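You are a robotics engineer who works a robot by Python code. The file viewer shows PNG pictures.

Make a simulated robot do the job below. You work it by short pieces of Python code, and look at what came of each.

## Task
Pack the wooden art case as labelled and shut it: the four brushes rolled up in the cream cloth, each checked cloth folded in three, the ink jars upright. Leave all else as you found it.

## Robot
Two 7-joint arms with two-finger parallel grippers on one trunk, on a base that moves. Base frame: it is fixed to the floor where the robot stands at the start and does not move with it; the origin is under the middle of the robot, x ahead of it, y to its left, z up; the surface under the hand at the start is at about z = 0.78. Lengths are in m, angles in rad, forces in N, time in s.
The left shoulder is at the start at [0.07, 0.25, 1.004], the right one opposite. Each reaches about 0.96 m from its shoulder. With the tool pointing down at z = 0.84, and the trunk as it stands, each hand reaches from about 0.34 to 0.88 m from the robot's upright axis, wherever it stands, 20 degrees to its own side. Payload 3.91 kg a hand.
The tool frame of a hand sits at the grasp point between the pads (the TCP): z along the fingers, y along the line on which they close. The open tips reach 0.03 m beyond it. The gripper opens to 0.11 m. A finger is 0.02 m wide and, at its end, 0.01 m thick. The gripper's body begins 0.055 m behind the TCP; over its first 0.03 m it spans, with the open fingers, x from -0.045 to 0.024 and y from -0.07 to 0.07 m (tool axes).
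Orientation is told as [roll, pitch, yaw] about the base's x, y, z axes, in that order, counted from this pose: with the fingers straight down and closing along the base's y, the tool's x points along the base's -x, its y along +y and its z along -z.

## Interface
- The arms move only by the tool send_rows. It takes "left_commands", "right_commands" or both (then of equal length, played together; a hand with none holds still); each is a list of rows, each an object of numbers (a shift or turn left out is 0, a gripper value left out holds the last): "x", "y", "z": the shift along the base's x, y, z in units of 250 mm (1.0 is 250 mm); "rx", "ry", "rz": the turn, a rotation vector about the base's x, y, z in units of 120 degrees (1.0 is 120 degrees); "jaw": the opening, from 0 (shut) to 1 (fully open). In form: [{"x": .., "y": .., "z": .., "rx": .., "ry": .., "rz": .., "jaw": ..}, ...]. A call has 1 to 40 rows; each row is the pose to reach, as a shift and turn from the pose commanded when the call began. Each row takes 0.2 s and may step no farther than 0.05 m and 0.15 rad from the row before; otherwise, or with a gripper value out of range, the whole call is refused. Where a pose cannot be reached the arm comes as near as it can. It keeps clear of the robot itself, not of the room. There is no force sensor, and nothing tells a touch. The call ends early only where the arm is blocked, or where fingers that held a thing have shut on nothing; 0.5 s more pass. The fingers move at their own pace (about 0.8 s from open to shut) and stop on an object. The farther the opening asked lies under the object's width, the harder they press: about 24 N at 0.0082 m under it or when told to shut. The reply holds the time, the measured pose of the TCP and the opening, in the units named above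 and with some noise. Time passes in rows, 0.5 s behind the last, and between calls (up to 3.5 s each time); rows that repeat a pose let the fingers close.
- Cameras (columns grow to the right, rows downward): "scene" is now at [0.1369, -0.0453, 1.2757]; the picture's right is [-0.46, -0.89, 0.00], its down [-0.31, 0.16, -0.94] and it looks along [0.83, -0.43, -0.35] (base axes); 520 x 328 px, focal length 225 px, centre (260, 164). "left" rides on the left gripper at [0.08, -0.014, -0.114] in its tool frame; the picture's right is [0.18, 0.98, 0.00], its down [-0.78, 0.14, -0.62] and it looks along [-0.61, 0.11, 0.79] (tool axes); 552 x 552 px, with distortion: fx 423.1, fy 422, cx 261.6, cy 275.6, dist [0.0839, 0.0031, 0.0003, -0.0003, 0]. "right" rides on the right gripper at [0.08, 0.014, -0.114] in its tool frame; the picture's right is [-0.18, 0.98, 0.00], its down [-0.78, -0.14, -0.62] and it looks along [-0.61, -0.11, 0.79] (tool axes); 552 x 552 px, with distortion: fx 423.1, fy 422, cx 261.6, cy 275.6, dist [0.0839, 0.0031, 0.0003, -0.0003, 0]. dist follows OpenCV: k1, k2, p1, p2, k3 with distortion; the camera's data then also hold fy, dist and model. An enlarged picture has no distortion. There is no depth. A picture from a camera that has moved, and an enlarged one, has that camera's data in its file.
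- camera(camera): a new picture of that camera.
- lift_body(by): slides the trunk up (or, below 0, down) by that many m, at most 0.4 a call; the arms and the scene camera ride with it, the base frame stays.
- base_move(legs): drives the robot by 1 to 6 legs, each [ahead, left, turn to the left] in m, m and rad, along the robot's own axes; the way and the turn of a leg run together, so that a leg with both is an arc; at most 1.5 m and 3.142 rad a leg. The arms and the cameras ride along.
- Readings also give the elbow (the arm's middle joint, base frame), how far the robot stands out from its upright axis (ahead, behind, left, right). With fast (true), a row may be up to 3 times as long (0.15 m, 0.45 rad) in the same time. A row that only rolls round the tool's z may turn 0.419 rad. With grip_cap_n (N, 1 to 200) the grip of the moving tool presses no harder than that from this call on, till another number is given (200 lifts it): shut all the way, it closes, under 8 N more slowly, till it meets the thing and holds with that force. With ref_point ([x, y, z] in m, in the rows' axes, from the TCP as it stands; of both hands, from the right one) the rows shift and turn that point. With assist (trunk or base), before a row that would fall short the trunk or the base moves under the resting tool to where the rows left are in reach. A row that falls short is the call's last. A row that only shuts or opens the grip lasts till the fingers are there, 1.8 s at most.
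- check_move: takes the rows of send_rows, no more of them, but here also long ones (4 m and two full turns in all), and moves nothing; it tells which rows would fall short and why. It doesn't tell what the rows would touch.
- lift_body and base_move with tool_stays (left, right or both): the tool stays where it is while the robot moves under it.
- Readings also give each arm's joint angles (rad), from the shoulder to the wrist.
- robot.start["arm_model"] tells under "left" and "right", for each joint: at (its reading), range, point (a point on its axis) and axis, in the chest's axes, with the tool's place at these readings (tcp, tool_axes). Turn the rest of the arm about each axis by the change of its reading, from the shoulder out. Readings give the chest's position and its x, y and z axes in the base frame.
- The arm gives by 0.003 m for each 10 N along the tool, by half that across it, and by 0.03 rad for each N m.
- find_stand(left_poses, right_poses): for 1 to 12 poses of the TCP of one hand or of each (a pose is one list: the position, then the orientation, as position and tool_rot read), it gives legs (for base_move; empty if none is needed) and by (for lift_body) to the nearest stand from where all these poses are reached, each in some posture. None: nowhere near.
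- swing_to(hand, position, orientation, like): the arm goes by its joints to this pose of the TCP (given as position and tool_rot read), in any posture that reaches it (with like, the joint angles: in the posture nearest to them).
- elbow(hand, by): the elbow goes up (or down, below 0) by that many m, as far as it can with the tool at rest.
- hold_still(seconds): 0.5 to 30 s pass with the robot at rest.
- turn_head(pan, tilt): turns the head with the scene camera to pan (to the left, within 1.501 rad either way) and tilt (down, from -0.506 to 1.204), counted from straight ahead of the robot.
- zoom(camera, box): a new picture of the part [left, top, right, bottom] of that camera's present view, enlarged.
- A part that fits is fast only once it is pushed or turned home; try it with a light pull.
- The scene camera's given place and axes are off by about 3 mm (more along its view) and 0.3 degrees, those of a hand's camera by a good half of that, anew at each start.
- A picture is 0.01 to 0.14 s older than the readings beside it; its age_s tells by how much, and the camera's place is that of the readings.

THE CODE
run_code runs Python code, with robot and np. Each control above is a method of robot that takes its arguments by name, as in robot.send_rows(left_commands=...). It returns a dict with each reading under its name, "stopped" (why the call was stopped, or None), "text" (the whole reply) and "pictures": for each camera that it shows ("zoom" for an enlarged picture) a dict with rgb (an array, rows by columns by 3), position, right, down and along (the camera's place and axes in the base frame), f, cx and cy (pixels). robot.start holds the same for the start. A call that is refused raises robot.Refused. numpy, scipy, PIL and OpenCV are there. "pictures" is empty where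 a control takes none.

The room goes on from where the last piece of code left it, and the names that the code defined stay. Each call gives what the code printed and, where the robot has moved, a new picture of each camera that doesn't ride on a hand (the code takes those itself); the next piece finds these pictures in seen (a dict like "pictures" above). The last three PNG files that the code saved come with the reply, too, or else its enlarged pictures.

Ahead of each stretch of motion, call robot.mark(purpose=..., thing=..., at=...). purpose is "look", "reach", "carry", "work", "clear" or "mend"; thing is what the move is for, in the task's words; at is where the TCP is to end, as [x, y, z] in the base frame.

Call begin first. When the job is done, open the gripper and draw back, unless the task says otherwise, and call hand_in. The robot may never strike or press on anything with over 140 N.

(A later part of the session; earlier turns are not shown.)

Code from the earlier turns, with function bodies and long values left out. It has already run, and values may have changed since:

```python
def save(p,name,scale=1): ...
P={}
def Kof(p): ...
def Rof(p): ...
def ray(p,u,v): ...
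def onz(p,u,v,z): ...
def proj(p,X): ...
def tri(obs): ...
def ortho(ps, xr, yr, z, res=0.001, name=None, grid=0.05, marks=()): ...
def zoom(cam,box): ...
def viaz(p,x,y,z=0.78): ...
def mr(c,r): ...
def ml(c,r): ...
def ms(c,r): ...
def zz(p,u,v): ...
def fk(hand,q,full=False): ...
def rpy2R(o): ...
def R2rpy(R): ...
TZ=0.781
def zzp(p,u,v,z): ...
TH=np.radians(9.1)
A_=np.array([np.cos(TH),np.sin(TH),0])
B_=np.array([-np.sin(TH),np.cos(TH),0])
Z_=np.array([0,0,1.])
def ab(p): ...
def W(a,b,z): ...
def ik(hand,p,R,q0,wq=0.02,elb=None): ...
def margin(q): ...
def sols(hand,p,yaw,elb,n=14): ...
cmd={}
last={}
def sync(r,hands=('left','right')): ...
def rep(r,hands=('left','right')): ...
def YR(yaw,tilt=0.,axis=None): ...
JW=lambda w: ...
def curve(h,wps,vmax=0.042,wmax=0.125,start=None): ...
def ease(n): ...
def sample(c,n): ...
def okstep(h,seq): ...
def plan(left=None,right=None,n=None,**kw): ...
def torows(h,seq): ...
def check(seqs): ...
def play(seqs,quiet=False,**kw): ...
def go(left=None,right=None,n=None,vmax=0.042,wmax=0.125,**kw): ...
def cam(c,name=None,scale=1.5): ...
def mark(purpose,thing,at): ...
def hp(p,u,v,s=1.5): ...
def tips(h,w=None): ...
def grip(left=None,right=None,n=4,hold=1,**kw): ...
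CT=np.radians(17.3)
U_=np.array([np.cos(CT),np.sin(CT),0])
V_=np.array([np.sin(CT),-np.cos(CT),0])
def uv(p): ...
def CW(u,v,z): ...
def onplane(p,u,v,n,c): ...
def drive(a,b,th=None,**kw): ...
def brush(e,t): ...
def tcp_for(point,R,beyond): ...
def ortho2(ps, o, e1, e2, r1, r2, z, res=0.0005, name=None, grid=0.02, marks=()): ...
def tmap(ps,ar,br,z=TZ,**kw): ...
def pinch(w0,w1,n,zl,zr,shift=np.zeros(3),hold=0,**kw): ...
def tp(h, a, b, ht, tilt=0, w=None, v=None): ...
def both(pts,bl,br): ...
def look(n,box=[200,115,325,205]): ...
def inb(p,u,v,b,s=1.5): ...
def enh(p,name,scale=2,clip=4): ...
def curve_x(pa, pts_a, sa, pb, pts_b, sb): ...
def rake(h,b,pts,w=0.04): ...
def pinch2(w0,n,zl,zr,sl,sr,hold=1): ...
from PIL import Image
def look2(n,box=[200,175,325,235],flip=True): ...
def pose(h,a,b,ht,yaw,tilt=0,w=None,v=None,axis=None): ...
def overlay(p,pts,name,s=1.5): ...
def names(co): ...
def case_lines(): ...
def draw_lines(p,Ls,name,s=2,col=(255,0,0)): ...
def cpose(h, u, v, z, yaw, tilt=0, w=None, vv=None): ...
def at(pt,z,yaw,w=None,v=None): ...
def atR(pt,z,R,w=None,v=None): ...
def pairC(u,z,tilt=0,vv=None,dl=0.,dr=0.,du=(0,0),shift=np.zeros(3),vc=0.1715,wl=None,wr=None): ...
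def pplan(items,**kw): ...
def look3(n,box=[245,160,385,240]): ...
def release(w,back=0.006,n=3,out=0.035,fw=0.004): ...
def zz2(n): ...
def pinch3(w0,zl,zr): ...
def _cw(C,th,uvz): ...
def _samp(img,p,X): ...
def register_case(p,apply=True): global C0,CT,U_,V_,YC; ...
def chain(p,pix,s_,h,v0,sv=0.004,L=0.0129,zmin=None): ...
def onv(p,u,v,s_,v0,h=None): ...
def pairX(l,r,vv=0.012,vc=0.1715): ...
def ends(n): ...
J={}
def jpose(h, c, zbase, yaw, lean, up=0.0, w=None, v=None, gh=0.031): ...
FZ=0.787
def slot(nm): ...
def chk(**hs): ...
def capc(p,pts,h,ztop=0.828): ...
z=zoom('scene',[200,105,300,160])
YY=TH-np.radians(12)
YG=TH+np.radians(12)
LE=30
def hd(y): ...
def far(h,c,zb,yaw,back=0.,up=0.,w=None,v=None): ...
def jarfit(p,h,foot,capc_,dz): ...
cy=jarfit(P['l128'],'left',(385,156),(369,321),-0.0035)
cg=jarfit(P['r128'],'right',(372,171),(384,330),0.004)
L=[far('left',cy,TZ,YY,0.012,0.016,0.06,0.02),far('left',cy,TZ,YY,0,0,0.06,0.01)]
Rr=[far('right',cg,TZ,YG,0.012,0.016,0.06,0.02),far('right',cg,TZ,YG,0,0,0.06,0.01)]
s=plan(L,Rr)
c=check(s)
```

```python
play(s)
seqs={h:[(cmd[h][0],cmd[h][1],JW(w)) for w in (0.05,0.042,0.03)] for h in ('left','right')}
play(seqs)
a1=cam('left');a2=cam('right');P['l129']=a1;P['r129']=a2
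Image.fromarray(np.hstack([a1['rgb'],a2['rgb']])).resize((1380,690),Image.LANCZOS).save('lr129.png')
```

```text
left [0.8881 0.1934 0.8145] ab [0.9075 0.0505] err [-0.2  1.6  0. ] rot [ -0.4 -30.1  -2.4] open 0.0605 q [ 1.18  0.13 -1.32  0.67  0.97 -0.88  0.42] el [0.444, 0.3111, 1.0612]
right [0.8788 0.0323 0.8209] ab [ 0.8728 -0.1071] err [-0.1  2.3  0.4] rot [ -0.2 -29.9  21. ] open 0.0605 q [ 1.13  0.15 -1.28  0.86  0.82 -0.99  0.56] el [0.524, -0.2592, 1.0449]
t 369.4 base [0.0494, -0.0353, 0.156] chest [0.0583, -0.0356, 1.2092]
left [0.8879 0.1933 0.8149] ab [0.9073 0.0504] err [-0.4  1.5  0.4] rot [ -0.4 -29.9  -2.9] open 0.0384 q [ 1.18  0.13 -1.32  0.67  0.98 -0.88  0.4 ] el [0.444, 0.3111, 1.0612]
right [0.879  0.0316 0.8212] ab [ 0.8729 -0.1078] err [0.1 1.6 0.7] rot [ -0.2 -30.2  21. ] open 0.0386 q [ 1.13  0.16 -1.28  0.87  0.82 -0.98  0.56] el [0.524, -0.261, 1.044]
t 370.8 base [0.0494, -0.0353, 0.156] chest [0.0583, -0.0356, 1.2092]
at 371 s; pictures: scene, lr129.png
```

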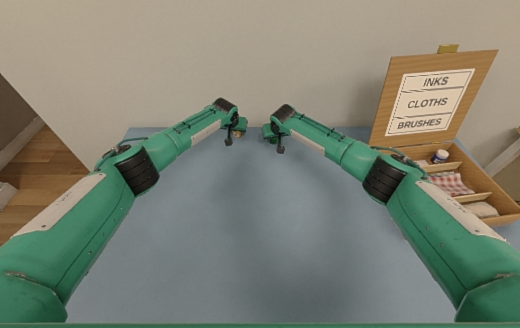

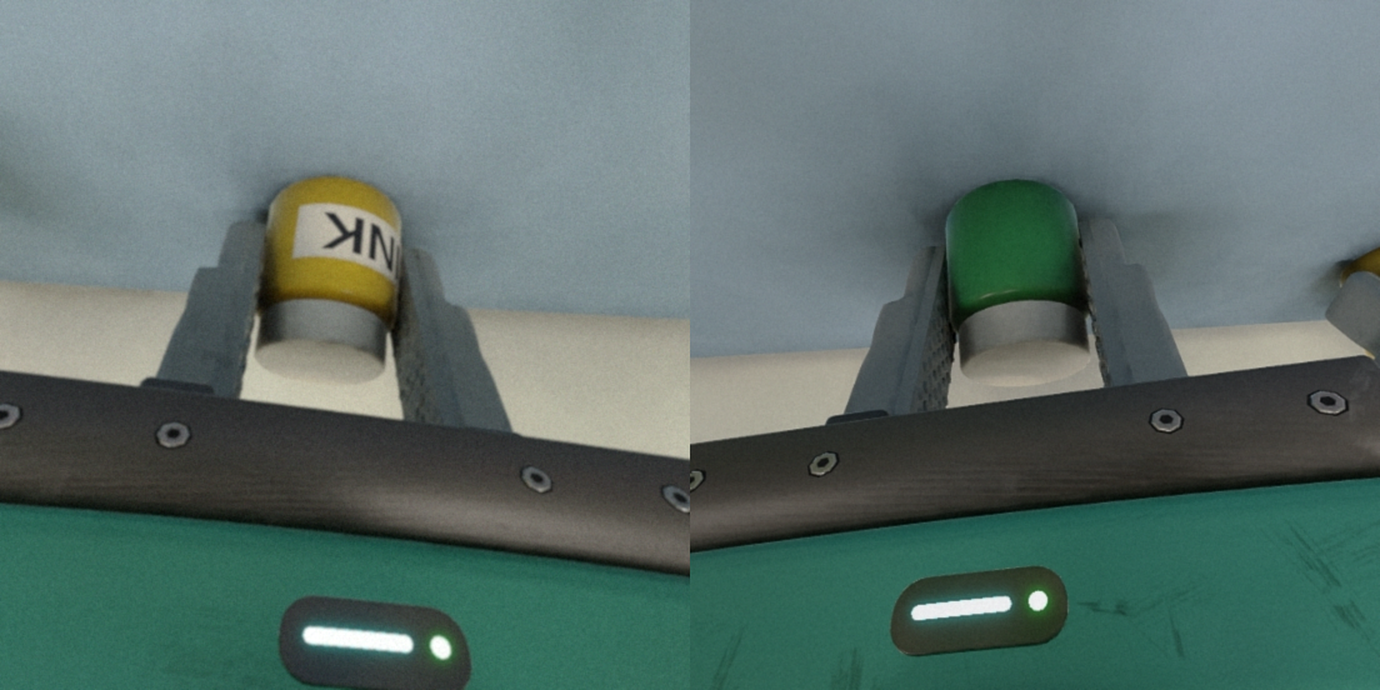

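```python
bnow=ab(np.array(last['robot x, y, heading']))
dlt=(0.005-bnow[0])*A_+(-0.445-bnow[1])*B_
YLc=CT-np.radians(7);YRc2=CT+np.radians(5)
L=[far('left',cy,TZ,YY,0.008,0.025,None,0.015),far('left',cy,TZ,YY+0.03,0.07,0.085),far('left',CW(0.165,0.052,0)-dlt,FZ,YLc,0,0.092)]
Rr=[far('right',cg,TZ,YG,0.008,0.025,None,0.015),far('right',cg-B_*0.012,TZ,YG,0.055,0.085),far('right',CW(0.165,0.225,0)-dlt,FZ,YRc2,0,0.092)]
s=plan(L,Rr);c=check(s)
print([round(float(np.linalg.norm(l[0]-r[0])),3) for l,r in zip(s['left'],s['right'])],ab(Rr[-1][0]))
if 'every row' in c['text']:
    mark('carry','yellow and green ink jars',far('right',slot('green'),FZ,YRc2)[0])
    play(s)
    r=drive(0.005,-0.445)
    zc=zoom('scene',[220,110,440,250]);P['zc130']=zc
    register_case(zc,apply=False)
    draw_lines(zc,case_lines(),'zc130.png')
    for h in ('left','right'):
        p=cam(h);P[h[0]+'130']=p;draw_lines(p,case_lines(),h[0]+'130.png',1.5)
```

```text
13 rows: every row is in reach
[0.162, 0.163, 0.165, 0.172, 0.186, 0.199, 0.205, 0.206, 0.203, 0.196, 0.186, 0.178, 0.174] [ 0.678  -0.2769]
left [0.6618 0.0011 0.913 ] ab [ 0.6536 -0.1036] err [-0.1  1.   0.5] rot [  0.1 -29.9   9.9] open 0.0384 q [ 1.17  0.19 -1.44  1.66  0.66 -1.58  1.42] el [0.4359, 0.332, 1.057]
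right [ 0.7129 -0.1648  0.9187] ab [ 0.6779 -0.2755] err [-0.4  1.4  0.2] rot [ -0.2 -30.   22.1] open 0.0386 q [ 1.06  0.87 -1.24  1.9   0.87 -1.22  0.8 ] el [0.4432, -0.5249, 1.0811]
t 374.6 base [0.0494, -0.0353, 0.156] chest [0.0575, -0.0374, 1.2087]
left [ 0.6875 -0.4056  0.9128] ab [ 0.6147 -0.5092] err [0. 0. 0.] rot [  0.1 -29.9   9.8] open 0.0384 q [ 1.17  0.19 -1.44  1.66  0.66 -1.58  1.42] el [0.4629, -0.073, 1.057]
right [ 0.7395 -0.5712  0.9187] ab [ 0.6399 -0.681 ] err [0. 0. 0.] rot [ -0.1 -30.   22. ] open 0.0386 q [ 1.06  0.87 -1.24  1.9   0.87 -1.22  0.8 ] el [0.4692, -0.9311, 1.0799]
t 377.5 base [0.0828, -0.4447, 0.153] chest [0.0834, -0.4434, 1.2087]
leg [-0.038 -0.402  0.003] base ab [ 0.0114 -0.4522]
case shift mm [-1. -6.] deg 0.41 rms 0.547
at 378 s; pictures: scene, zc130.png, l130.png, r130.png
```

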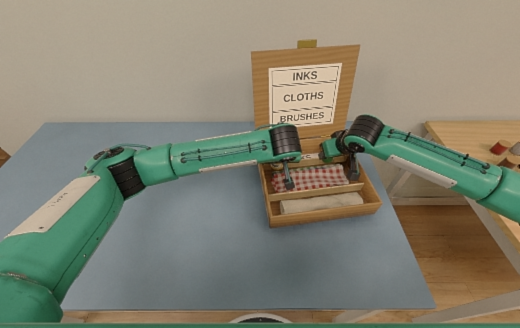

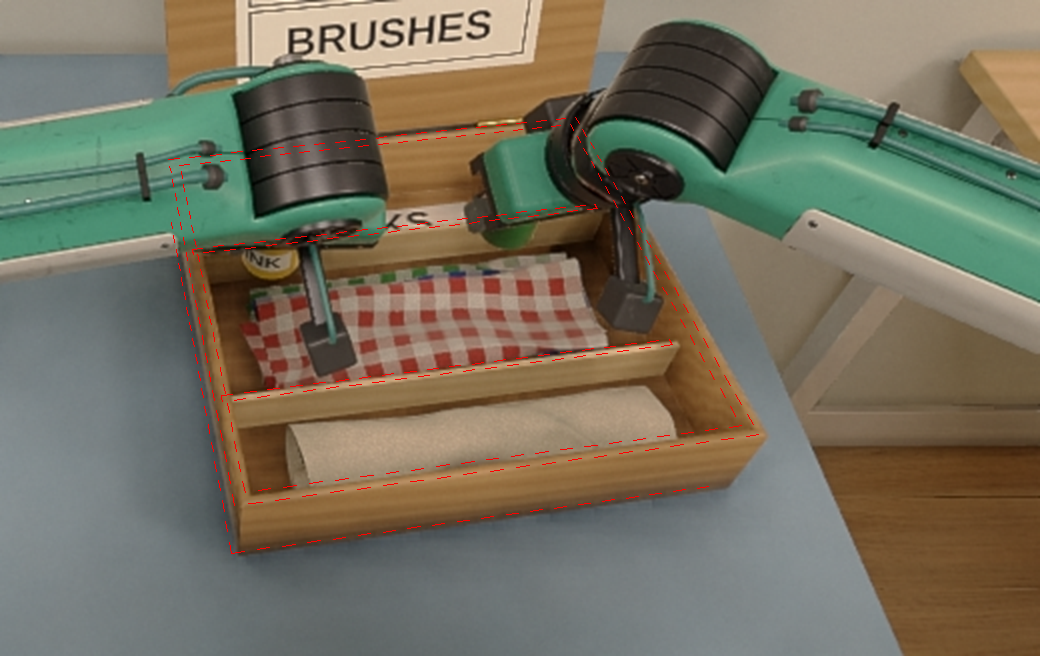

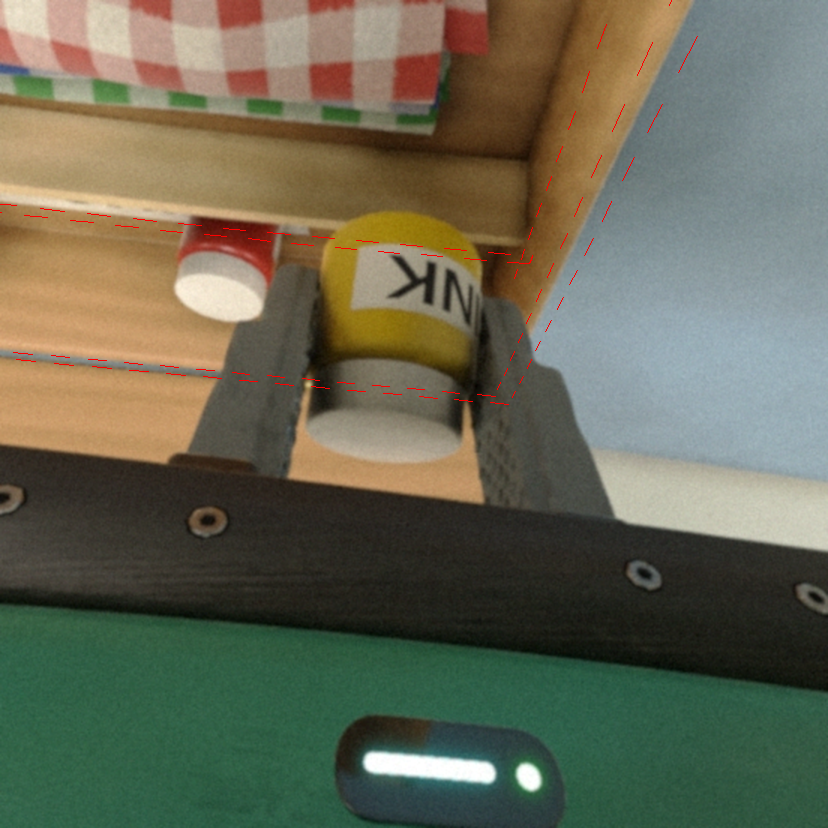

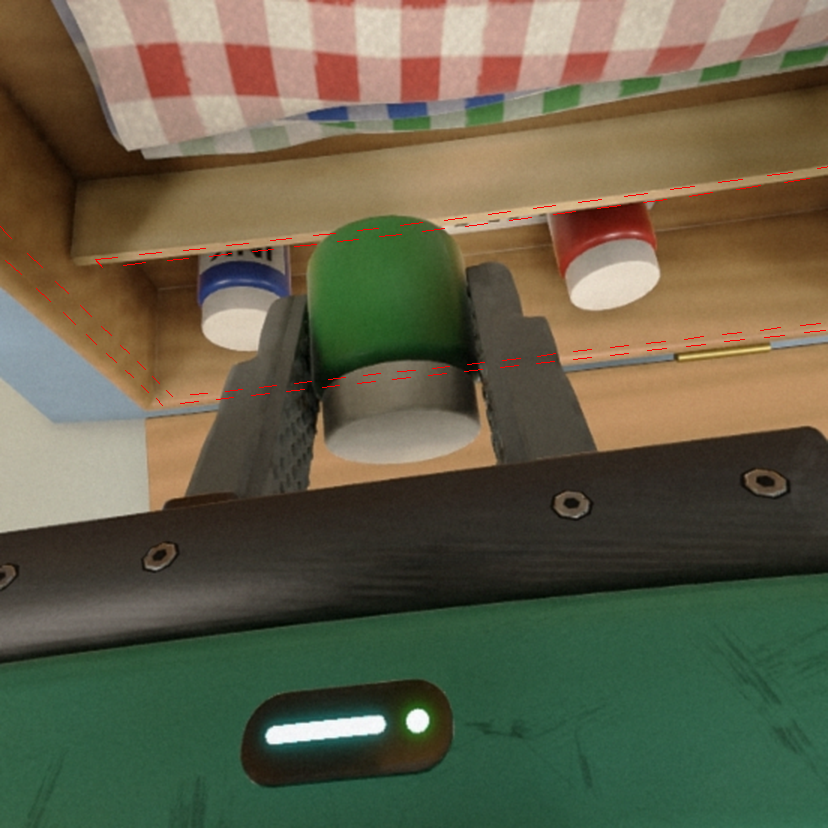

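```python
register_case(P['zc130'])
p=P['l130'];dz=-0.004
print('L divider back',[uv(onz(*hp(p,*q),0.823+dz))[:2] for q in [(0,201),(300,226),(524,247)]],'red',uv(onz(*hp(p,220,294),0.834+dz))[:2],'back rim outer',[uv(onz(*hp(p,*q),0.847+dz))[:2] for q in [(0,348),(215,369)]])
p=P['r130'];dz=0.004
print('R divider back',[uv(onz(*hp(p,*q),0.823+dz))[:2] for q in [(78,266),(300,241),(650,200),(828,175)]],'red',uv(onz(*hp(p,615,285),0.834+dz))[:2],'blue',uv(onz(*hp(p,245,329),0.834+dz))[:2],'back floor',[uv(onz(*hp(p,*q),0.787+dz))[:2] for q in [(160,290),(500,250),(828,211)]])
for h,q in (('left',(385,433)),('right',(401,437))):
    pp=P[h[0]+'130'];t=np.array(last[h+'_position']);c=onz(*hp(pp,*q),t[2]+0.011);print(h,'jar-tcp',np.round([(c-t)@U_,(c-t)@V_],4))
```

```text
case shift mm [-1. -6.] deg 0.41 rms 0.547
L divider back [array([0.2319, 0.2012]), array([0.2288, 0.091 ]), array([0.2302, 0.0073])] red [0.2632 0.1268] back rim outer [array([0.3073, 0.2355]), array([0.3093, 0.1375])]
R divider back [array([0.2251, 0.336 ]), array([0.2249, 0.2541]), array([0.2278, 0.1272]), array([0.2287, 0.0678])] red [0.2639 0.1327] blue [0.2632 0.2862] back floor [array([0.2954, 0.3376]), array([0.2959, 0.1698]), array([0.3011, 0.018 ])]
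left jar-tcp [-0.0008  0.001 ]
right jar-tcp [ 0.004  -0.0006]
at 378 s; pictures: none, as the robot has not moved
```

```python
sy=CW(0.2665,0.058,0);sg=CW(0.262,0.2165,0)
L=[far('left',sy,FZ,YLc,0.03,0.075),far('left',sy,FZ,YLc,0.0,0.045,None,0.02),far('left',sy,FZ,YLc,0,0.012,None,0.014),far('left',sy,FZ,YLc,0,-0.0015,None,0.006)]
Rr=[far('right',sg,FZ,YRc2,0.03,0.075),far('right',sg,FZ,YRc2,0.0,0.045,None,0.02),far('right',sg,FZ,YRc2,0,0.013,None,0.014),far('right',sg,FZ,YRc2,0,0.0,None,0.006)]
s=plan(L,Rr);c=check(s)
print([np.round(uv(r[0]),3).tolist() for r in s['right']])
if 'every row' in c['text']:
    play(s)
    a1=cam('left');a2=cam('right');P['l131']=a1;P['r131']=a2
    Image.fromarray(np.hstack([a1['rgb'],a2['rgb']])).resize((1380,690),Image.LANCZOS).save('lr131.png')
```

```text
10 rows: every row is in reach
[[0.181, 0.222, 0.915], [0.215, 0.22, 0.906], [0.239, 0.218, 0.894], [0.254, 0.217, 0.88], [0.257, 0.217, 0.865], [0.257, 0.217, 0.849], [0.257, 0.217, 0.838], [0.257, 0.217, 0.831], [0.257, 0.217, 0.827], [0.257, 0.217, 0.826]]
left [ 0.7854 -0.3818  0.8214] ab [ 0.7151 -0.5012] err [0.1 1.2 2.4] rot [ -0.2 -30.   10.4] open 0.0384 q [ 1.11  0.1  -1.45  1.22  0.62 -1.27  1.23] el [0.4599, -0.1089, 1.032]
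right [ 0.8287 -0.5351  0.8264] ab [ 0.7336 -0.6594] err [-0.5  1.4 -0.1] rot [ -0.1 -30.1  22. ] open 0.0386 q [ 1.02  0.64 -1.28  1.46  0.83 -1.03  0.65] el [0.5028, -0.854, 1.0391]
t 380.0 base [0.0828, -0.4447, 0.153] chest [0.0832, -0.4422, 1.2086]
at 380 s; pictures: scene, lr131.png
```

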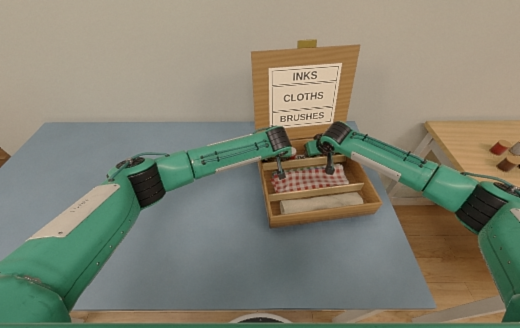

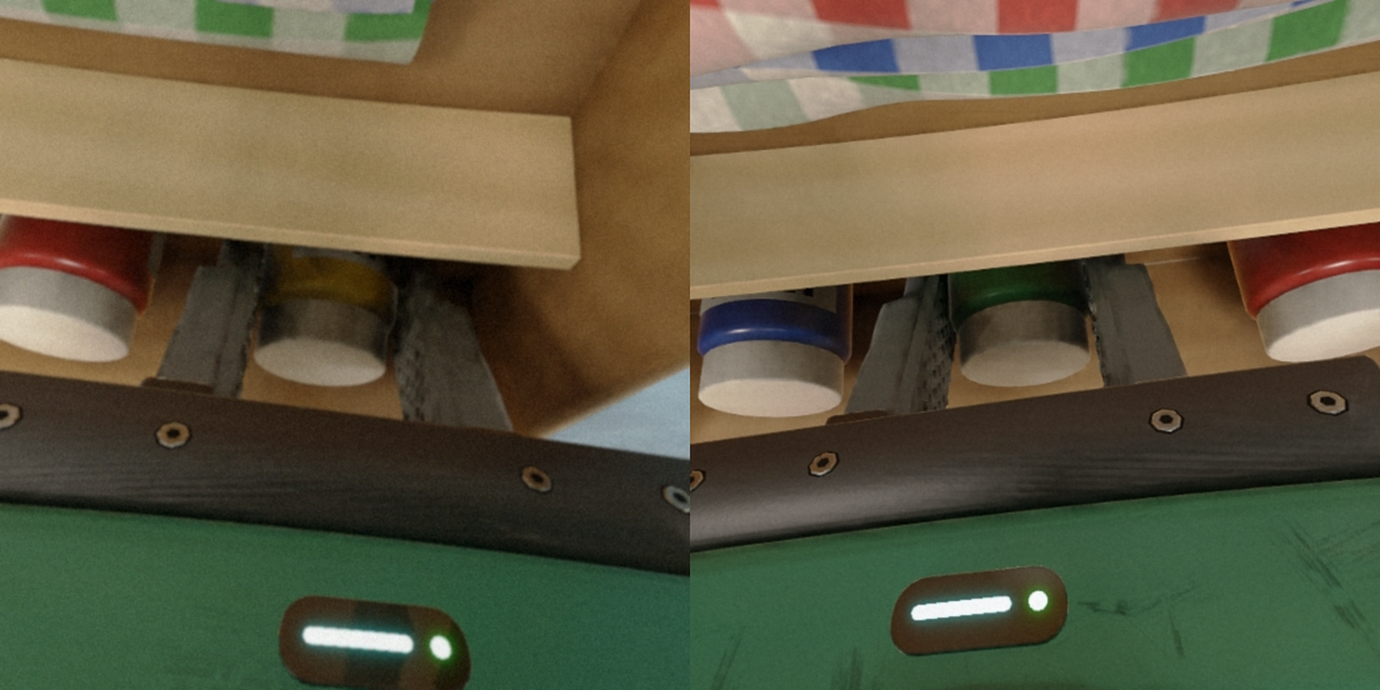

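```python
pr_,Rr_,jr=cmd['right'];pl_,Rl_,jl=cmd['left']
play({'right':[(pr_-[0,0,0.0025],Rr_,jr)],'left':[(pl_+[0,0,0.001],Rl_,jl)]})
mark('clear','yellow and green ink jars',far('right',sg,FZ,YRc2,0.05,0.08)[0])
pr_=cmd['right'][0];pl_=cmd['left'][0]
play({'right':[(pr_+[0,0,0.0008],Rr_,JW(w)) for w in (0.04,0.045,0.049)],'left':[(pl_+[0,0,0.0005],Rl_,JW(w)) for w in (0.04,0.045,0.049)]},quiet=True)
L=[far('left',sy,FZ,YLc,0.006,0.025,0.049,0.012),far('left',sy,FZ,YLc,0.03,0.065,0.049,0.025),far('left',CW(0.17,0.0,0),FZ,YLc,0,0.11,0.06),far('left',CW(0.06,-0.2,0),FZ,TH-0.1,0,0.13,0.08)]
Rr=[far('right',sg,FZ,YRc2,0.006,0.025,0.049,0.012),far('right',sg,FZ,YRc2,0.03,0.065,0.049,0.025),far('right',CW(0.2,0.225,0),FZ,YRc2+0.05,0,0.12,0.045),far('right',CW(0.2,0.235,0),FZ,YRc2+0.25,0,0.19,0.04)]
s=plan(L,Rr);c=check(s)
if 'every row' in c['text']:
    play(s)
    z=zoom('scene',[245,120,385,230]);P['z132']=z;save(z,'z132.png',2)
    z=zoom('scene',[240,25,375,110]);P['z132b']=z;save(z,'z132b.png',2)
    cam('right','r132')
```

```text
right [ 0.8287 -0.5351  0.8264] ab [ 0.7336 -0.6594] err [-0.5  1.4  2.4] rot [  0.  -30.2  21.9] open 0.0386 q [ 1.02  0.64 -1.28  1.46  0.83 -1.03  0.65] el [0.502, -0.8549, 1.0391]
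left [ 0.7853 -0.3818  0.8214] ab [ 0.715  -0.5012] err [-0.   1.2  1.4] rot [ -0.2 -30.1  10.5] open 0.0384 q [ 1.11  0.1  -1.45  1.22  0.61 -1.27  1.24] el [0.4599, -0.1089, 1.032]
t 380.4 base [0.0828, -0.4447, 0.153] chest [0.0828, -0.4422, 1.2087]
13 rows: every row is in reach
left [ 0.5101 -0.1985  0.9503] ab [ 0.4723 -0.2767] err [-0.3  0.4 -0.2] rot [ -0.3 -29.8   3.5] open 0.08 q [ 1.09  0.89 -1.37  2.4   0.72 -1.55  1.35] el [0.2981, 0.1482, 1.0889]
right [ 0.7761 -0.5739  1.0168] ab [ 0.6756 -0.6894] err [-0.2  0.   0.3] rot [  0.  -30.1  36.5] open 0.0407 q [ 1.21  0.87 -1.15  1.79  1.18 -1.26  0.39] el [0.485, -0.9289, 1.1209]
t 385.3 base [0.0828, -0.4447, 0.153] chest [0.0825, -0.4415, 1.2088]
at 385 s; pictures: scene, z132.png, z132b.png, r132.png
```

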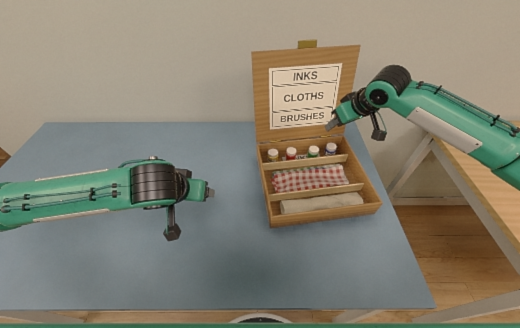

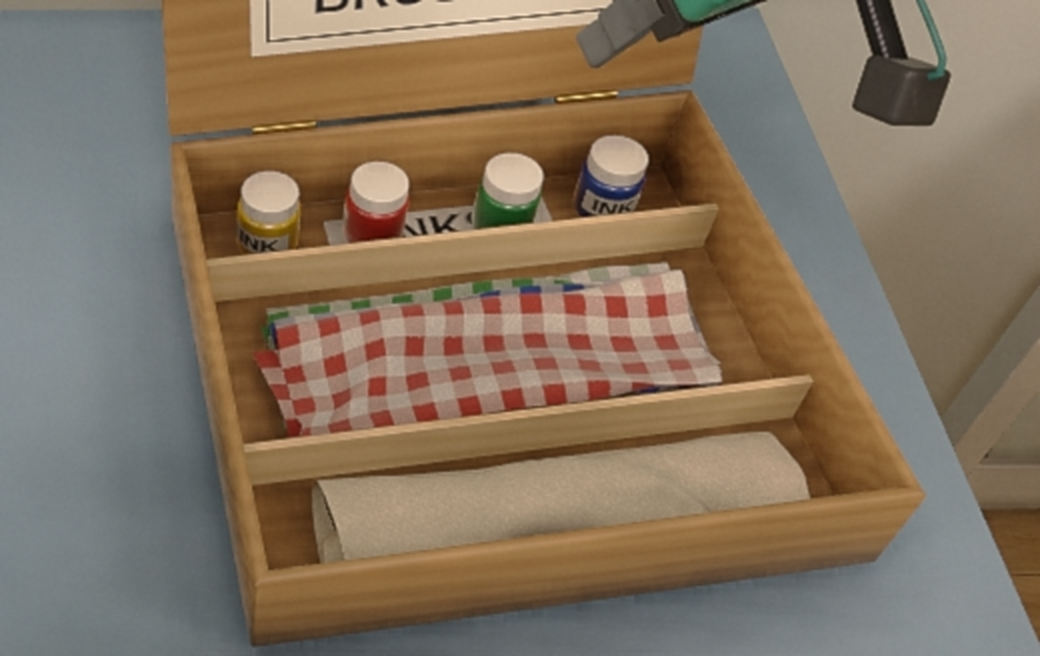

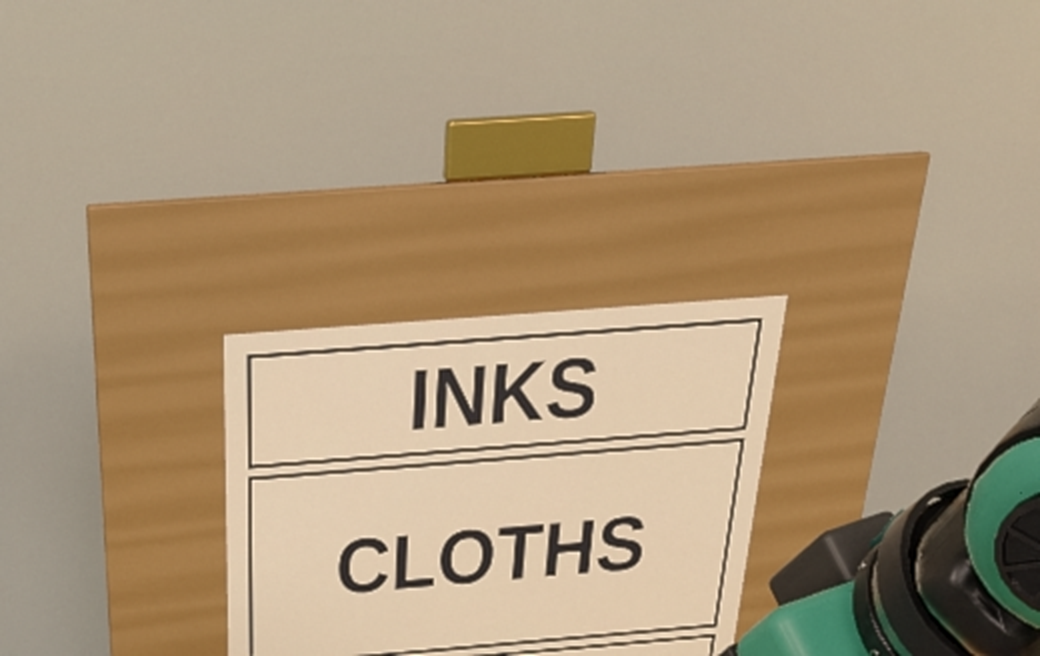

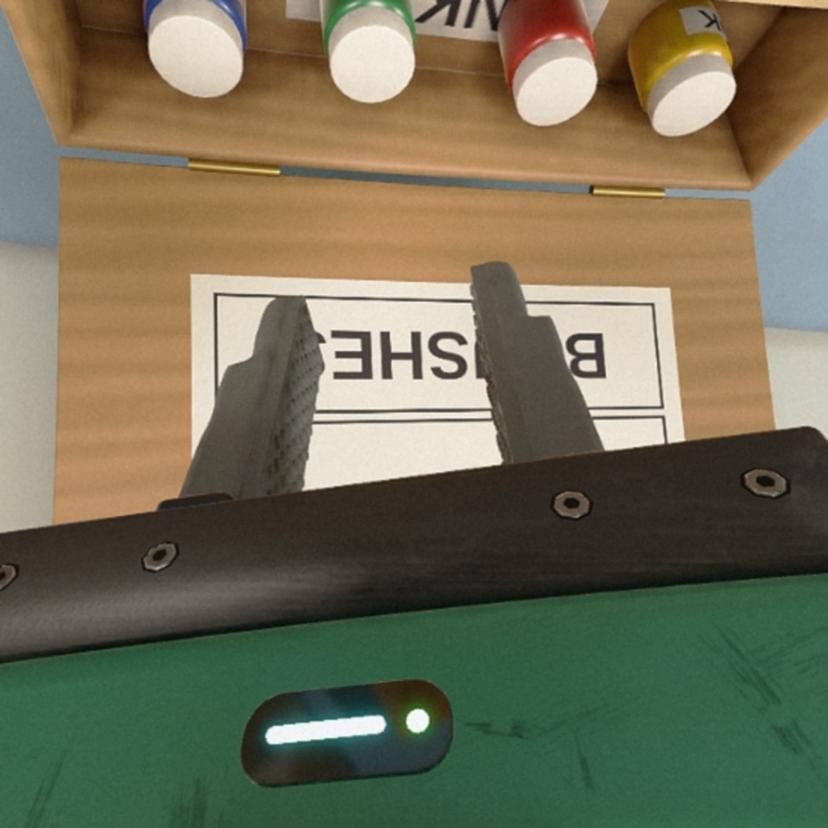

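```python
s=cam('scene','s140')
r=cam('right','r140')
z=zoom('scene',[200,0,460,160]); P['z140']=z; save(z,'z140.png',2)
print(z['rgb'].shape, z['position'])
print(last['right_joints'] if 'right_joints' in last else [k for k in last])
```

```text
(328, 520, 3) [ 0.2099 -0.4217  1.4373]
['stopped', 'text', 'clock', 'left_position', 'left_tool_rot', 'left_opening', 'left_joint angles', 'left_elbow', 'right_position', 'right_tool_rot', 'right_opening', 'right_joint angles', 'right_elbow', "left joints allow a turn about the tool's z of", 'trunk travel left (down, up)', 'robot x, y, heading', 'stands out', 'chest position', 'chest axes', 'head pan, tilt', 'pictures', "right joints allow a turn about the tool's z of", 'stopped in row 13 (right hand)']
at 385 s; pictures: s140.png, r140.png, z140.png
```

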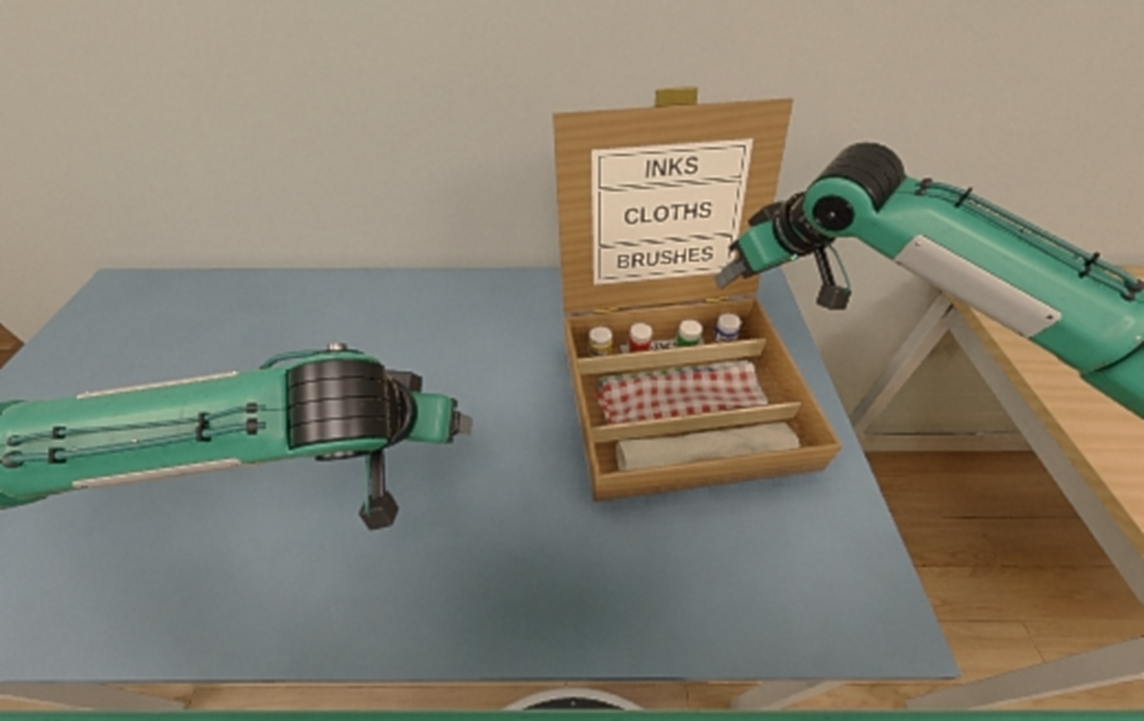

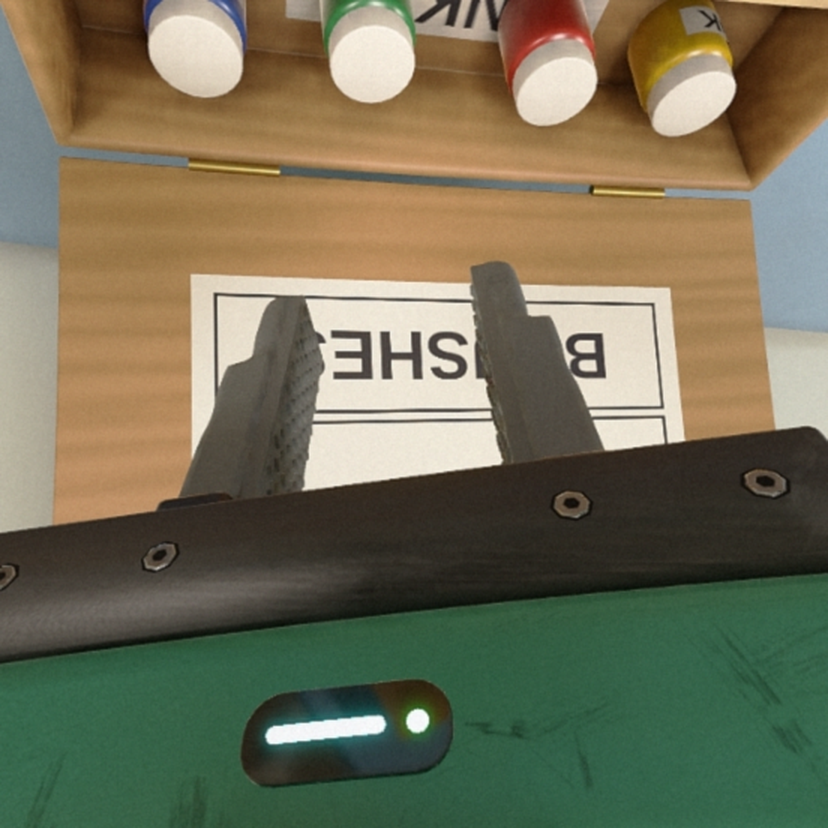

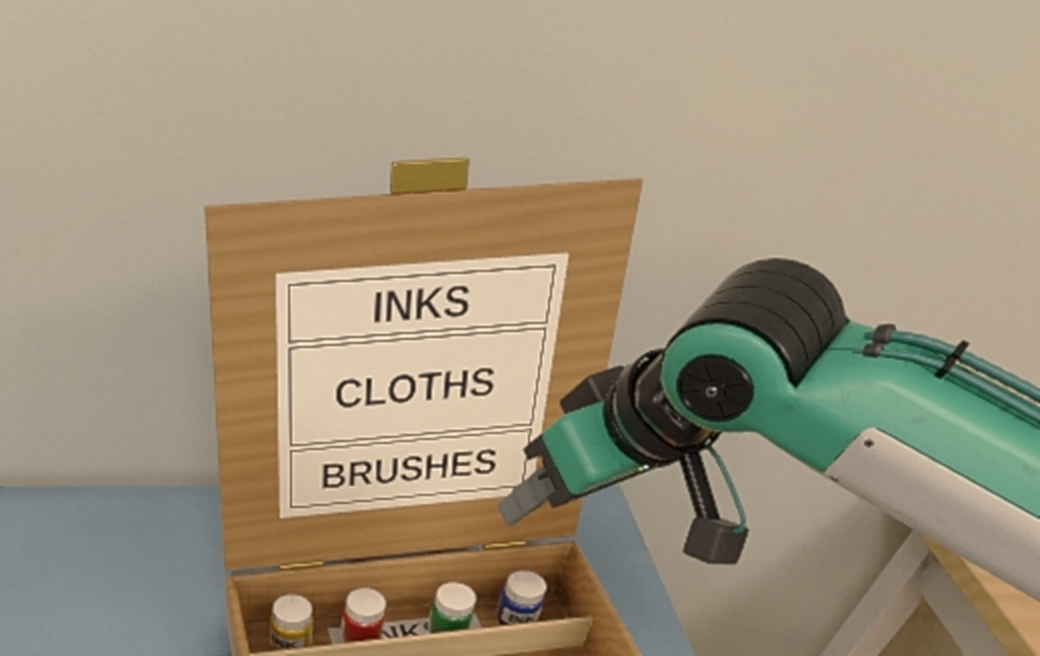

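```python
z1=zoom('scene',[282,26,332,58]); P['z141']=z1; save(z1,'z141.png',2)
z2=zoom('scene',[255,165,395,245]); P['z142']=z2; save(z2,'z142.png',2)
from scipy.optimize import least_squares
p=P['z140']
obs=np.array([[205.5,206.5],[642.5,179],[225,570],[577,538]])
obs=(obs+0.5)/2-0.5
def lidpts(x):
    phi,L,u0,z0,v0,v1=x
    d=np.array([-np.cos(phi),np.sin(phi)])
    return np.array([CW(u0+L*d[0],v0,z0+L*d[1]),CW(u0+L*d[0],v1,z0+L*d[1]),CW(u0,v0,z0),CW(u0,v1,z0)])
def res(x):
    return np.r_[(proj(p,lidpts(x))-obs).ravel(),(x[4]-0)*300,(x[5]-0.343)*300]
o=least_squares(res,[1.82,0.309,0.312,0.852,0,0.343]);print(np.round(o.x,4),np.degrees(o.x[0]),np.round(o.fun,2))
print([uv(q) for q in lidpts(o.x)])
for k in ['right_joint angles','right_elbow','chest position','trunk travel left (down, up)','robot x, y, heading']: print(k,last[k])
print(robot.start['arm_model']['right'])
```

```text
[ 1.8374e+00  3.0730e-01  3.0620e-01  8.5680e-01 -5.0000e-04  3.4310e-01] 105.2778600378512 [-0.11  0.28  0.01 -0.28  0.38  1.32 -0.2  -1.39 -0.14  0.03]
[array([ 3.8710e-01, -5.0000e-04,  1.1532e+00]), array([0.3871, 0.3431, 1.1532]), array([ 3.062e-01, -5.000e-04,  8.568e-01]), array([0.3062, 0.3431, 0.8568])]
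right_joint angles [1.211, 0.869, -1.154, 1.792, 1.176, -1.26, 0.387]
right_elbow [0.485, -0.9289, 1.1209]
chest position [0.0825, -0.4415, 1.2088]
trunk travel left (down, up) [-0.644, 0.296]
robot x, y, heading [0.0828, -0.4447, 0.153]
{'at': [-0.20787, 2.3555, 0.55013, 1.27741, -0.85992, 1.94936, -2.98312], 'range': [[-1.15192, 2.96706], [-0.40143, 2.56563], [-2.56563, 2.56563], [0.03491, 2.51327], [-2.86234, 2.86234], [-2.00713, 2.00713], [-3.00197, 3.00197]], 'point': [[0.0666, -0.1726, 0.0009], [0.0666, -0.2482, 0.001], [0.0838, -0.3329, 0.0842], [0.1422, -0.5233, 0.2821], [0.2477, -0.5212, 0.3394], [0.4772, -0.4836, 0.4352], [0.478, -0.4839, 0.3802]], 'axis': [[0.0, -1.0, 0.0018], [-0.9792, 0.0004, 0.203], [0.1435, -0.7063, 0.6932], [-0.3895, 0.6036, 0.6956], [0.9124, 0.1497, 0.381], [-0.1588, 0.9873, -0.0076], [0.0133, -0.0055, -0.9999]], 'slides': [False, False, False, False, False, False, False], 'tcp': [0.4798, -0.4846, 0.2452], 'tool_axes': [[-0.9999, -0.001, -0.0133], [-0.001, 1.0, -0.0055], [0.0133, -0.0055, -0.9999]]}
at 385 s; pictures: z141.png, z142.png
```

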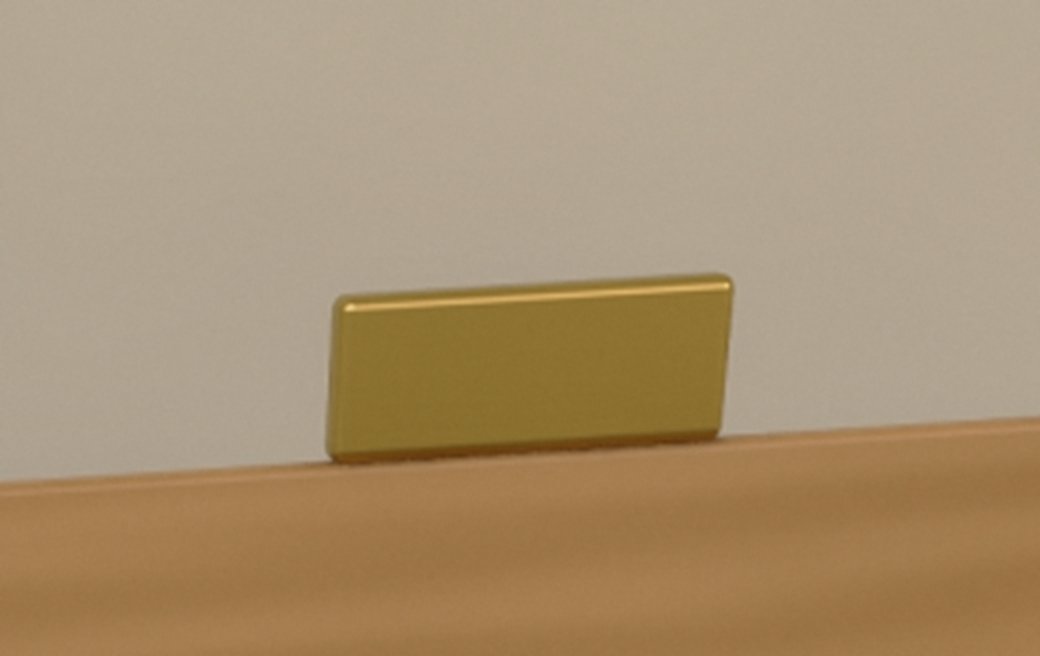

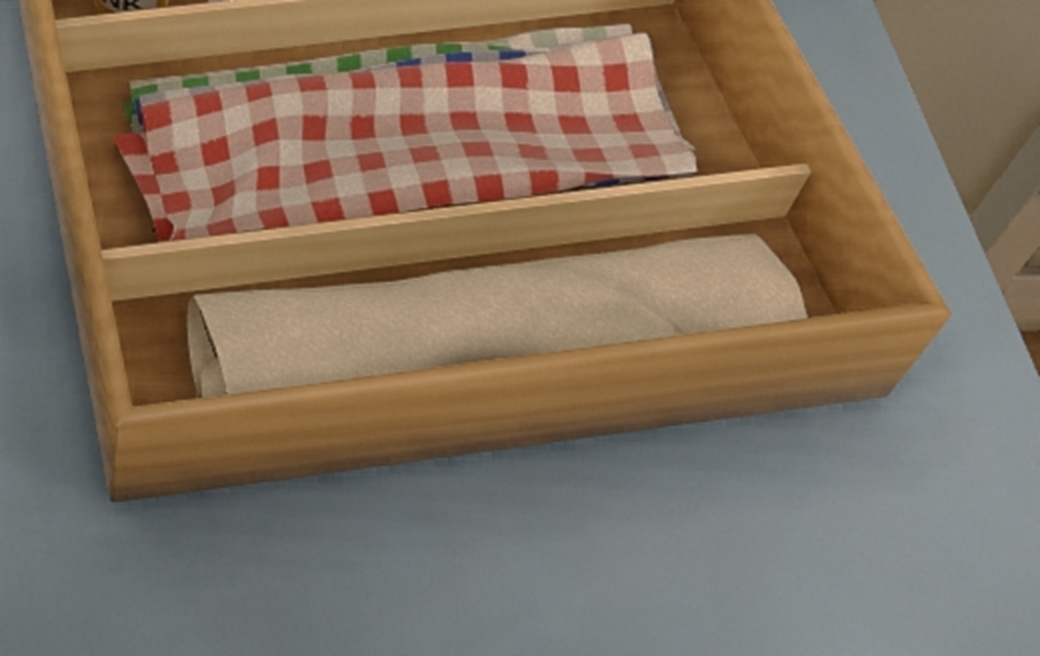

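```python
s=P['s140']
for nm,(x,y),zz_ in [('far edge L',(100,268),0.781),('far edge M',(550,268),0.781),('wall/floor',(900,451),0.0),('wall/floor2',(1010,452),0.0),('skirt top',(900,434),0.08)]:
    q=onz(*hp(s,x,y,2.2),zz_);print(nm,ab(q))
phi,L,u0,z0=o.x[:4]
dl=-np.cos(phi)*U_+np.sin(phi)*Z_; nl=np.sin(phi)*U_+np.cos(phi)*Z_   # nl: outer normal
def onlid(p,x,y,off=0):
    d=ray(p,x,y);O=CW(u0,0,z0)+off*nl
    t=((O-p['position'])@nl)/(d@nl);return p['position']+t*d
for x,y in [(335,308),(734,285),(327,455),(722,432)]:
    q=onlid(*hp(P['z141'],x,y,2),0.0015);print(uv(q),'r',round((q-CW(u0,0,z0))@dl,4),ab(q))
# hinge from hand camera
r=P['r140']
for x,y in [(189,164),(280,171),(592,190),(665,193)]:
    print('hinge',uv(onz(*hp(r,x,y),0.852+0.004)))
for x,y in [(61,157),(750,201)]:
    print('lidbase',uv(onz(*hp(r,x,y),0.856+0.004)))
for x,y in [(56,145),(752,188)]:
    print('rim',uv(onz(*hp(r,x,y),0.847+0.004)))
# triangulate label corners
pz=P['z140']
for a_,b_ in [((191,274),(530,493)),((670,288),(281,518)),((61,157),(577,538)),((750,201),(225,570)),((235,168),(505,545)),((628,191),(302,565))]:
    X,e=tri([hp(r,*a_),hp(pz,*b_,2)]);print(uv(X),e)
```

```text
far edge L [0.9786 0.5415]
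far edge M [ 0.9739 -0.4058]
wall/floor [ 0.9932 -1.5422]
wall/floor2 [ 0.9876 -1.9058]
skirt top [ 1.0084 -1.509 ]
[0.3939 0.1416 1.1722] r 0.3274 [ 0.8582 -0.5662]
[0.3938 0.202  1.172 ] r 0.3272 [ 0.867  -0.6259]
[0.3888 0.1415 1.1538] r 0.3083 [ 0.8532 -0.5668]
[0.3887 0.2022 1.1534] r 0.3079 [ 0.862  -0.6269]
hinge [0.3042 0.2946 0.856 ]
hinge [0.3045 0.255  0.856 ]
hinge [0.3062 0.0989 0.856 ]
hinge [0.3065 0.0585 0.856 ]
lidbase [0.3019 0.3445 0.86  ]
lidbase [0.3062 0.0119 0.86  ]
rim [0.3049 0.3479 0.851 ]
rim [0.3066 0.0077 0.851 ]
[0.3321 0.2963 0.894 ] [0.0004 0.0004]
[0.3266 0.0542 0.8993] [0.0006 0.0006]
[0.312  0.3483 0.849 ] [0.0012 0.0012]
[3.171e-01 3.000e-04 8.500e-01] [0.0001 0.0001]
[0.3132 0.2754 0.8475] [0.0003 0.0003]
[0.3132 0.0737 0.8493] [0.0001 0.0001]
at 385 s; pictures: none, as the robot has not moved
```

```python
HU,HZ=0.310,0.8505      # hinge, true case frame
DU=-0.001               # right-hand frame offset in u
RT=0.331; VT=0.1715
YL=CT+np.pi/2
def lidpose(phi,lam,w,rs,gap=None,dn=0.0,step=0.02,v=None):
    """phi: lid angle; lam: lean; rs: radius of the shallower fingertip; cage centred on the tab"""
    ph=np.radians(phi);de=np.radians(phi-90+lam)
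    d=np.array([-np.cos(ph),np.sin(ph)]);n=np.array([np.sin(ph),np.cos(ph)])
    rM=rs-(w/2)*abs(np.sin(de))
    # limits for the lid in n relative to M
    if de>=0:
        hi=(w/2)*np.cos(de)-max(RT-rs,0)*np.tan(de); lo=-(w/2)*np.cos(de)
    else:
        hi=(w/2)*np.cos(de); lo=-(w/2)*np.cos(de)+max(RT-rs,0)*np.tan(-de)
    nM=0.0-(hi+lo)/2+dn       # lid mid-plane taken at n=0 through the hinge
    q=np.array([HU+DU,HZ])+rM*d+nM*n
    return cpose('right',q[0],VT if v is None else v,q[1],YL,lam,w,step),hi-lo,q
for phi in [104.7,90,75,60,45,30,15,5,0]:
    lam=np.interp(phi,[0,104.7],[66,18]);rs=np.interp(phi,[8,30],[0.317,0.311])
    ps,g,q=lidpose(phi,lam,0.026,rs);print(phi,round(lam,1),round(g,4),np.round(q,4),np.round(ps[0],3))
app=[cpose('right',0.27,0.185,1.13,CT+np.radians(60),27,0.05,0.04),cpose('right',0.335,VT,1.19,YL,24,0.055,0.03),cpose('right',0.385,VT,1.185,YL,20,0.055,0.02)]
arc=[lidpose(phi,np.interp(phi,[0,104.7],[66,18]),0.026,np.interp(phi,[8,30],[0.317,0.311]))[0] for phi in np.linspace(104.7,0,22)]
out=[cpose('right',-0.05,VT,0.855,YL,66,0.03),cpose('right',-0.06,VT+0.02,0.93,YL,55,0.06)]
chk(right=app+arc+out)
print(uv(tips('right').mean(0)))
```

```text
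104.7 18.0 0.009 [0.3923 1.1429] [ 0.936 -0.455  1.176]
90 24.7 0.0144 [0.3136 1.1561] [ 0.857 -0.48   1.188]
75 31.6 0.0189 [0.2324 1.1481] [ 0.777 -0.505  1.178]
60 38.5 0.0227 [0.1558 1.1189] [ 0.701 -0.529  1.147]
45 45.4 0.0259 [0.0892 1.0704] [ 0.635 -0.55   1.096]
30 52.2 0.023 [0.0405 1.0039] [ 0.586 -0.566  1.027]
15 59.1 0.0205 [0.0075 0.9289] [ 0.553 -0.576  0.949]
5 63.7 0.0188 [-0.0023  0.875 ] [ 0.543 -0.58   0.893]
0 66.0 0.0175 [-0.0027  0.8474] [ 0.542 -0.58   0.864]
right hand would fall short: row 19, 20, 21, 22, 23, 24, 27 (row 19: joint 4 at its end (1 is at the shoulder); short by 0.01 m and 0.017 rad; the last pose is in reach with the trunk moved by 0.1 m; with assist the robot looks for a place from which the rows are in reach)
[0.2093 0.2316 0.9909]
at 385 s; pictures: scene
```

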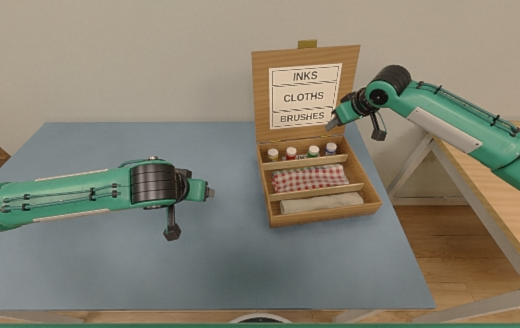

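```python
def shifted(w,dz): return [(q[0]-np.array([0,0,dz]),)+tuple(q[1:]) for q in w]
for dz in (0.10,0.13,0.16):
    print(dz); chk(right=shifted(app[1:]+arc+out,dz))
```

```text
0.1
every row is in reach
0.13
every row is in reach
0.16
every row is in reach
at 385 s; pictures: scene
```

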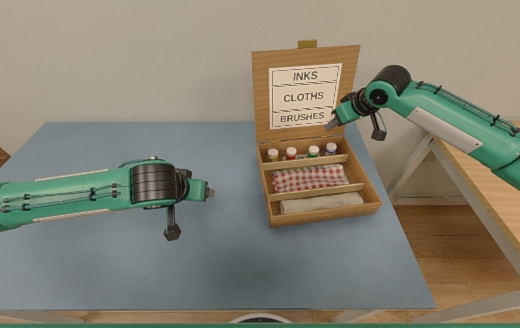

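```python
tgt=lidpose(104.7,18,0.026,0.311)[0][0]
mark('reach','lid of the art case',tgt)
c_before={h:cmd[h][0].copy() for h in cmd}
r=robot.lift_body(by=0.12); last.update(r)
print(r['text'][:1200])
for h in cmd: print(h, np.array(r[h+'_position'])-c_before[h])
```

```text
clock: 387.4
left_position: [0.5112, -0.1982, 1.0694]
left_tool_rot: [-0.004, -0.52, 0.061]
left_opening: 0.08
left_joint angles: [1.098, 0.894, -1.388, 2.4, 0.723, -1.541, 1.356]
left_elbow: [0.299, 0.1479, 1.2121]
right_position: [0.7762, -0.5737, 1.1352]
right_tool_rot: [0.0, -0.524, 0.635]
right_opening: 0.0407
right_joint angles: [1.22, 0.873, -1.169, 1.794, 1.182, -1.251, 0.393]
right_elbow: [0.4852, -0.93, 1.243]
trunk travel left (down, up): [-0.764, 0.176]
robot x, y, heading: [0.0828, -0.4447, 0.153]
stands out: [0.71, 0.29, 0.62, 0.63]
chest position: [0.0831, -0.4416, 1.3288]
chest axes: [[0.9883, 0.1527, -0.0038], [-0.1527, 0.9883, 0.0002], [0.0038, 0.0004, 1.0]]
head pan, tilt: [0.0, 0.85]
left [0.00078607 0.00070883 0.1189    ]
right [-1.11704323e-04  2.33039738e-04  1.18700000e-01]
at 387 s; pictures: scene
```

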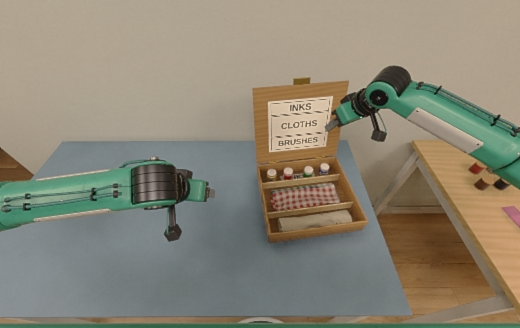

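```python
print({h:np.round(cmd[h][0],4) for h in cmd}, last['clock'], last['right_position'])
for h in cmd:
    if abs(cmd[h][0][2]-last[h+'_position'][2])>0.05:
        cmd[h][0]=c_before[h]+np.array([0,0,0.1195])
print({h:np.round(cmd[h][0],4) for h in cmd})
app=[cpose('right',0.27,0.195,1.17,CT+np.radians(58),26,0.05,0.04),cpose('right',0.372,VT,1.192,YL,20,0.055,0.025)]
sq=plan(right=app);check(sq)
# clearance of finger tips / body / camera from the lid plane & tab
def lidclear(p,R,w):
    pts=[p+R@np.array([x,s*(w/2+t),0.03]) for s in (-1,1) for x in (-0.01,0.01) for t in (0,0.01)]
    pts+=[p+R@np.array([x,y,z]) for x in (-0.045,0.024) for y in (-0.07,0.07) for z in (-0.055,-0.085)]
    pts+=[p+R@np.array([0.08,0.014,-0.114])]
    o_=[]
    for q in pts:
        u,v,z=uv(q);z-=0.004;ph=np.radians(104.7)
        rr=(u-HU)*-np.cos(ph)+(z-HZ)*np.sin(ph);nn=(u-HU)*np.sin(ph)+(z-HZ)*np.cos(ph)
        o_.append(np.hypot(max(rr-RT,0),max(abs(nn)-0.004,0)))
    return round(min(o_),4)
print([lidclear(e[0],e[1],e[2]*0.11) for e in sq['right']])
```

```text
{'left': array([ 0.5104, -0.1989,  0.9505]), 'right': array([ 0.7763, -0.5739,  1.0165])} 387.4 [0.7762, -0.5737, 1.1352]
{'left': array([ 0.5104, -0.1989,  1.07  ]), 'right': array([ 0.7763, -0.5739,  1.136 ])}
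12 rows: every row is in reach
[np.float64(0.1413), np.float64(0.138), np.float64(0.131), np.float64(0.1215), np.float64(0.1099), np.float64(0.097), np.float64(0.083), np.float64(0.0652), np.float64(0.0466), np.float64(0.0335), np.float64(0.0295), np.float64(0.0312)]
at 387 s; pictures: scene
```

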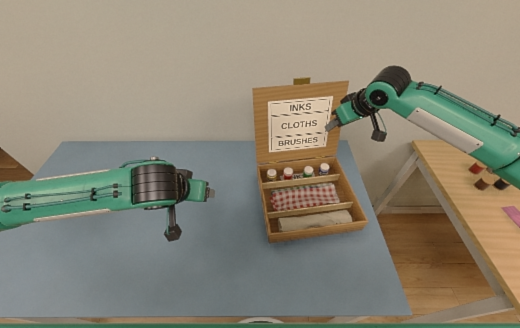

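```python
mark('reach','lid of the art case',tgt)
play(sq)
r=cam('right','r143')
z=zoom('scene',[250,20,400,180]); P['z143']=z; save(z,'z143.png',2)
print(np.array([uv(t) for t in tips('right')]))
for v_ in (0.1415,0.202):
    print((proj(r,CW(0.394+DU,v_,1.172+0.004))+0.5)*1.5-0.5,(proj(r,CW(0.3888+DU,v_,1.1536+0.004))+0.5)*1.5-0.5)
```

```text
right [ 0.9154 -0.4611  1.2244] ab [ 0.831  -0.6001] err [ 0.1  0.4 -0.3] rot [-20.2   0.  107.5] open 0.055 q [ 1.58  0.34 -1.35  1.    1.28 -1.45 -1.07] el [0.5821, -0.7318, 1.337]
t 390.8 base [0.0828, -0.4447, 0.153] chest [0.0836, -0.4404, 1.3294]
[[0.3981 0.1612 1.2058]
 [0.3981 0.1812 1.2058]
 [0.3465 0.1611 1.1867]
 [0.3465 0.1811 1.1867]]
[[371.62933132 361.9029256 ]] [[405.40859724 331.64213579]]
[[324.62787802 169.57816836]] [[368.69089288 144.04774723]]
at 391 s; pictures: scene, r143.png, z143.png
```

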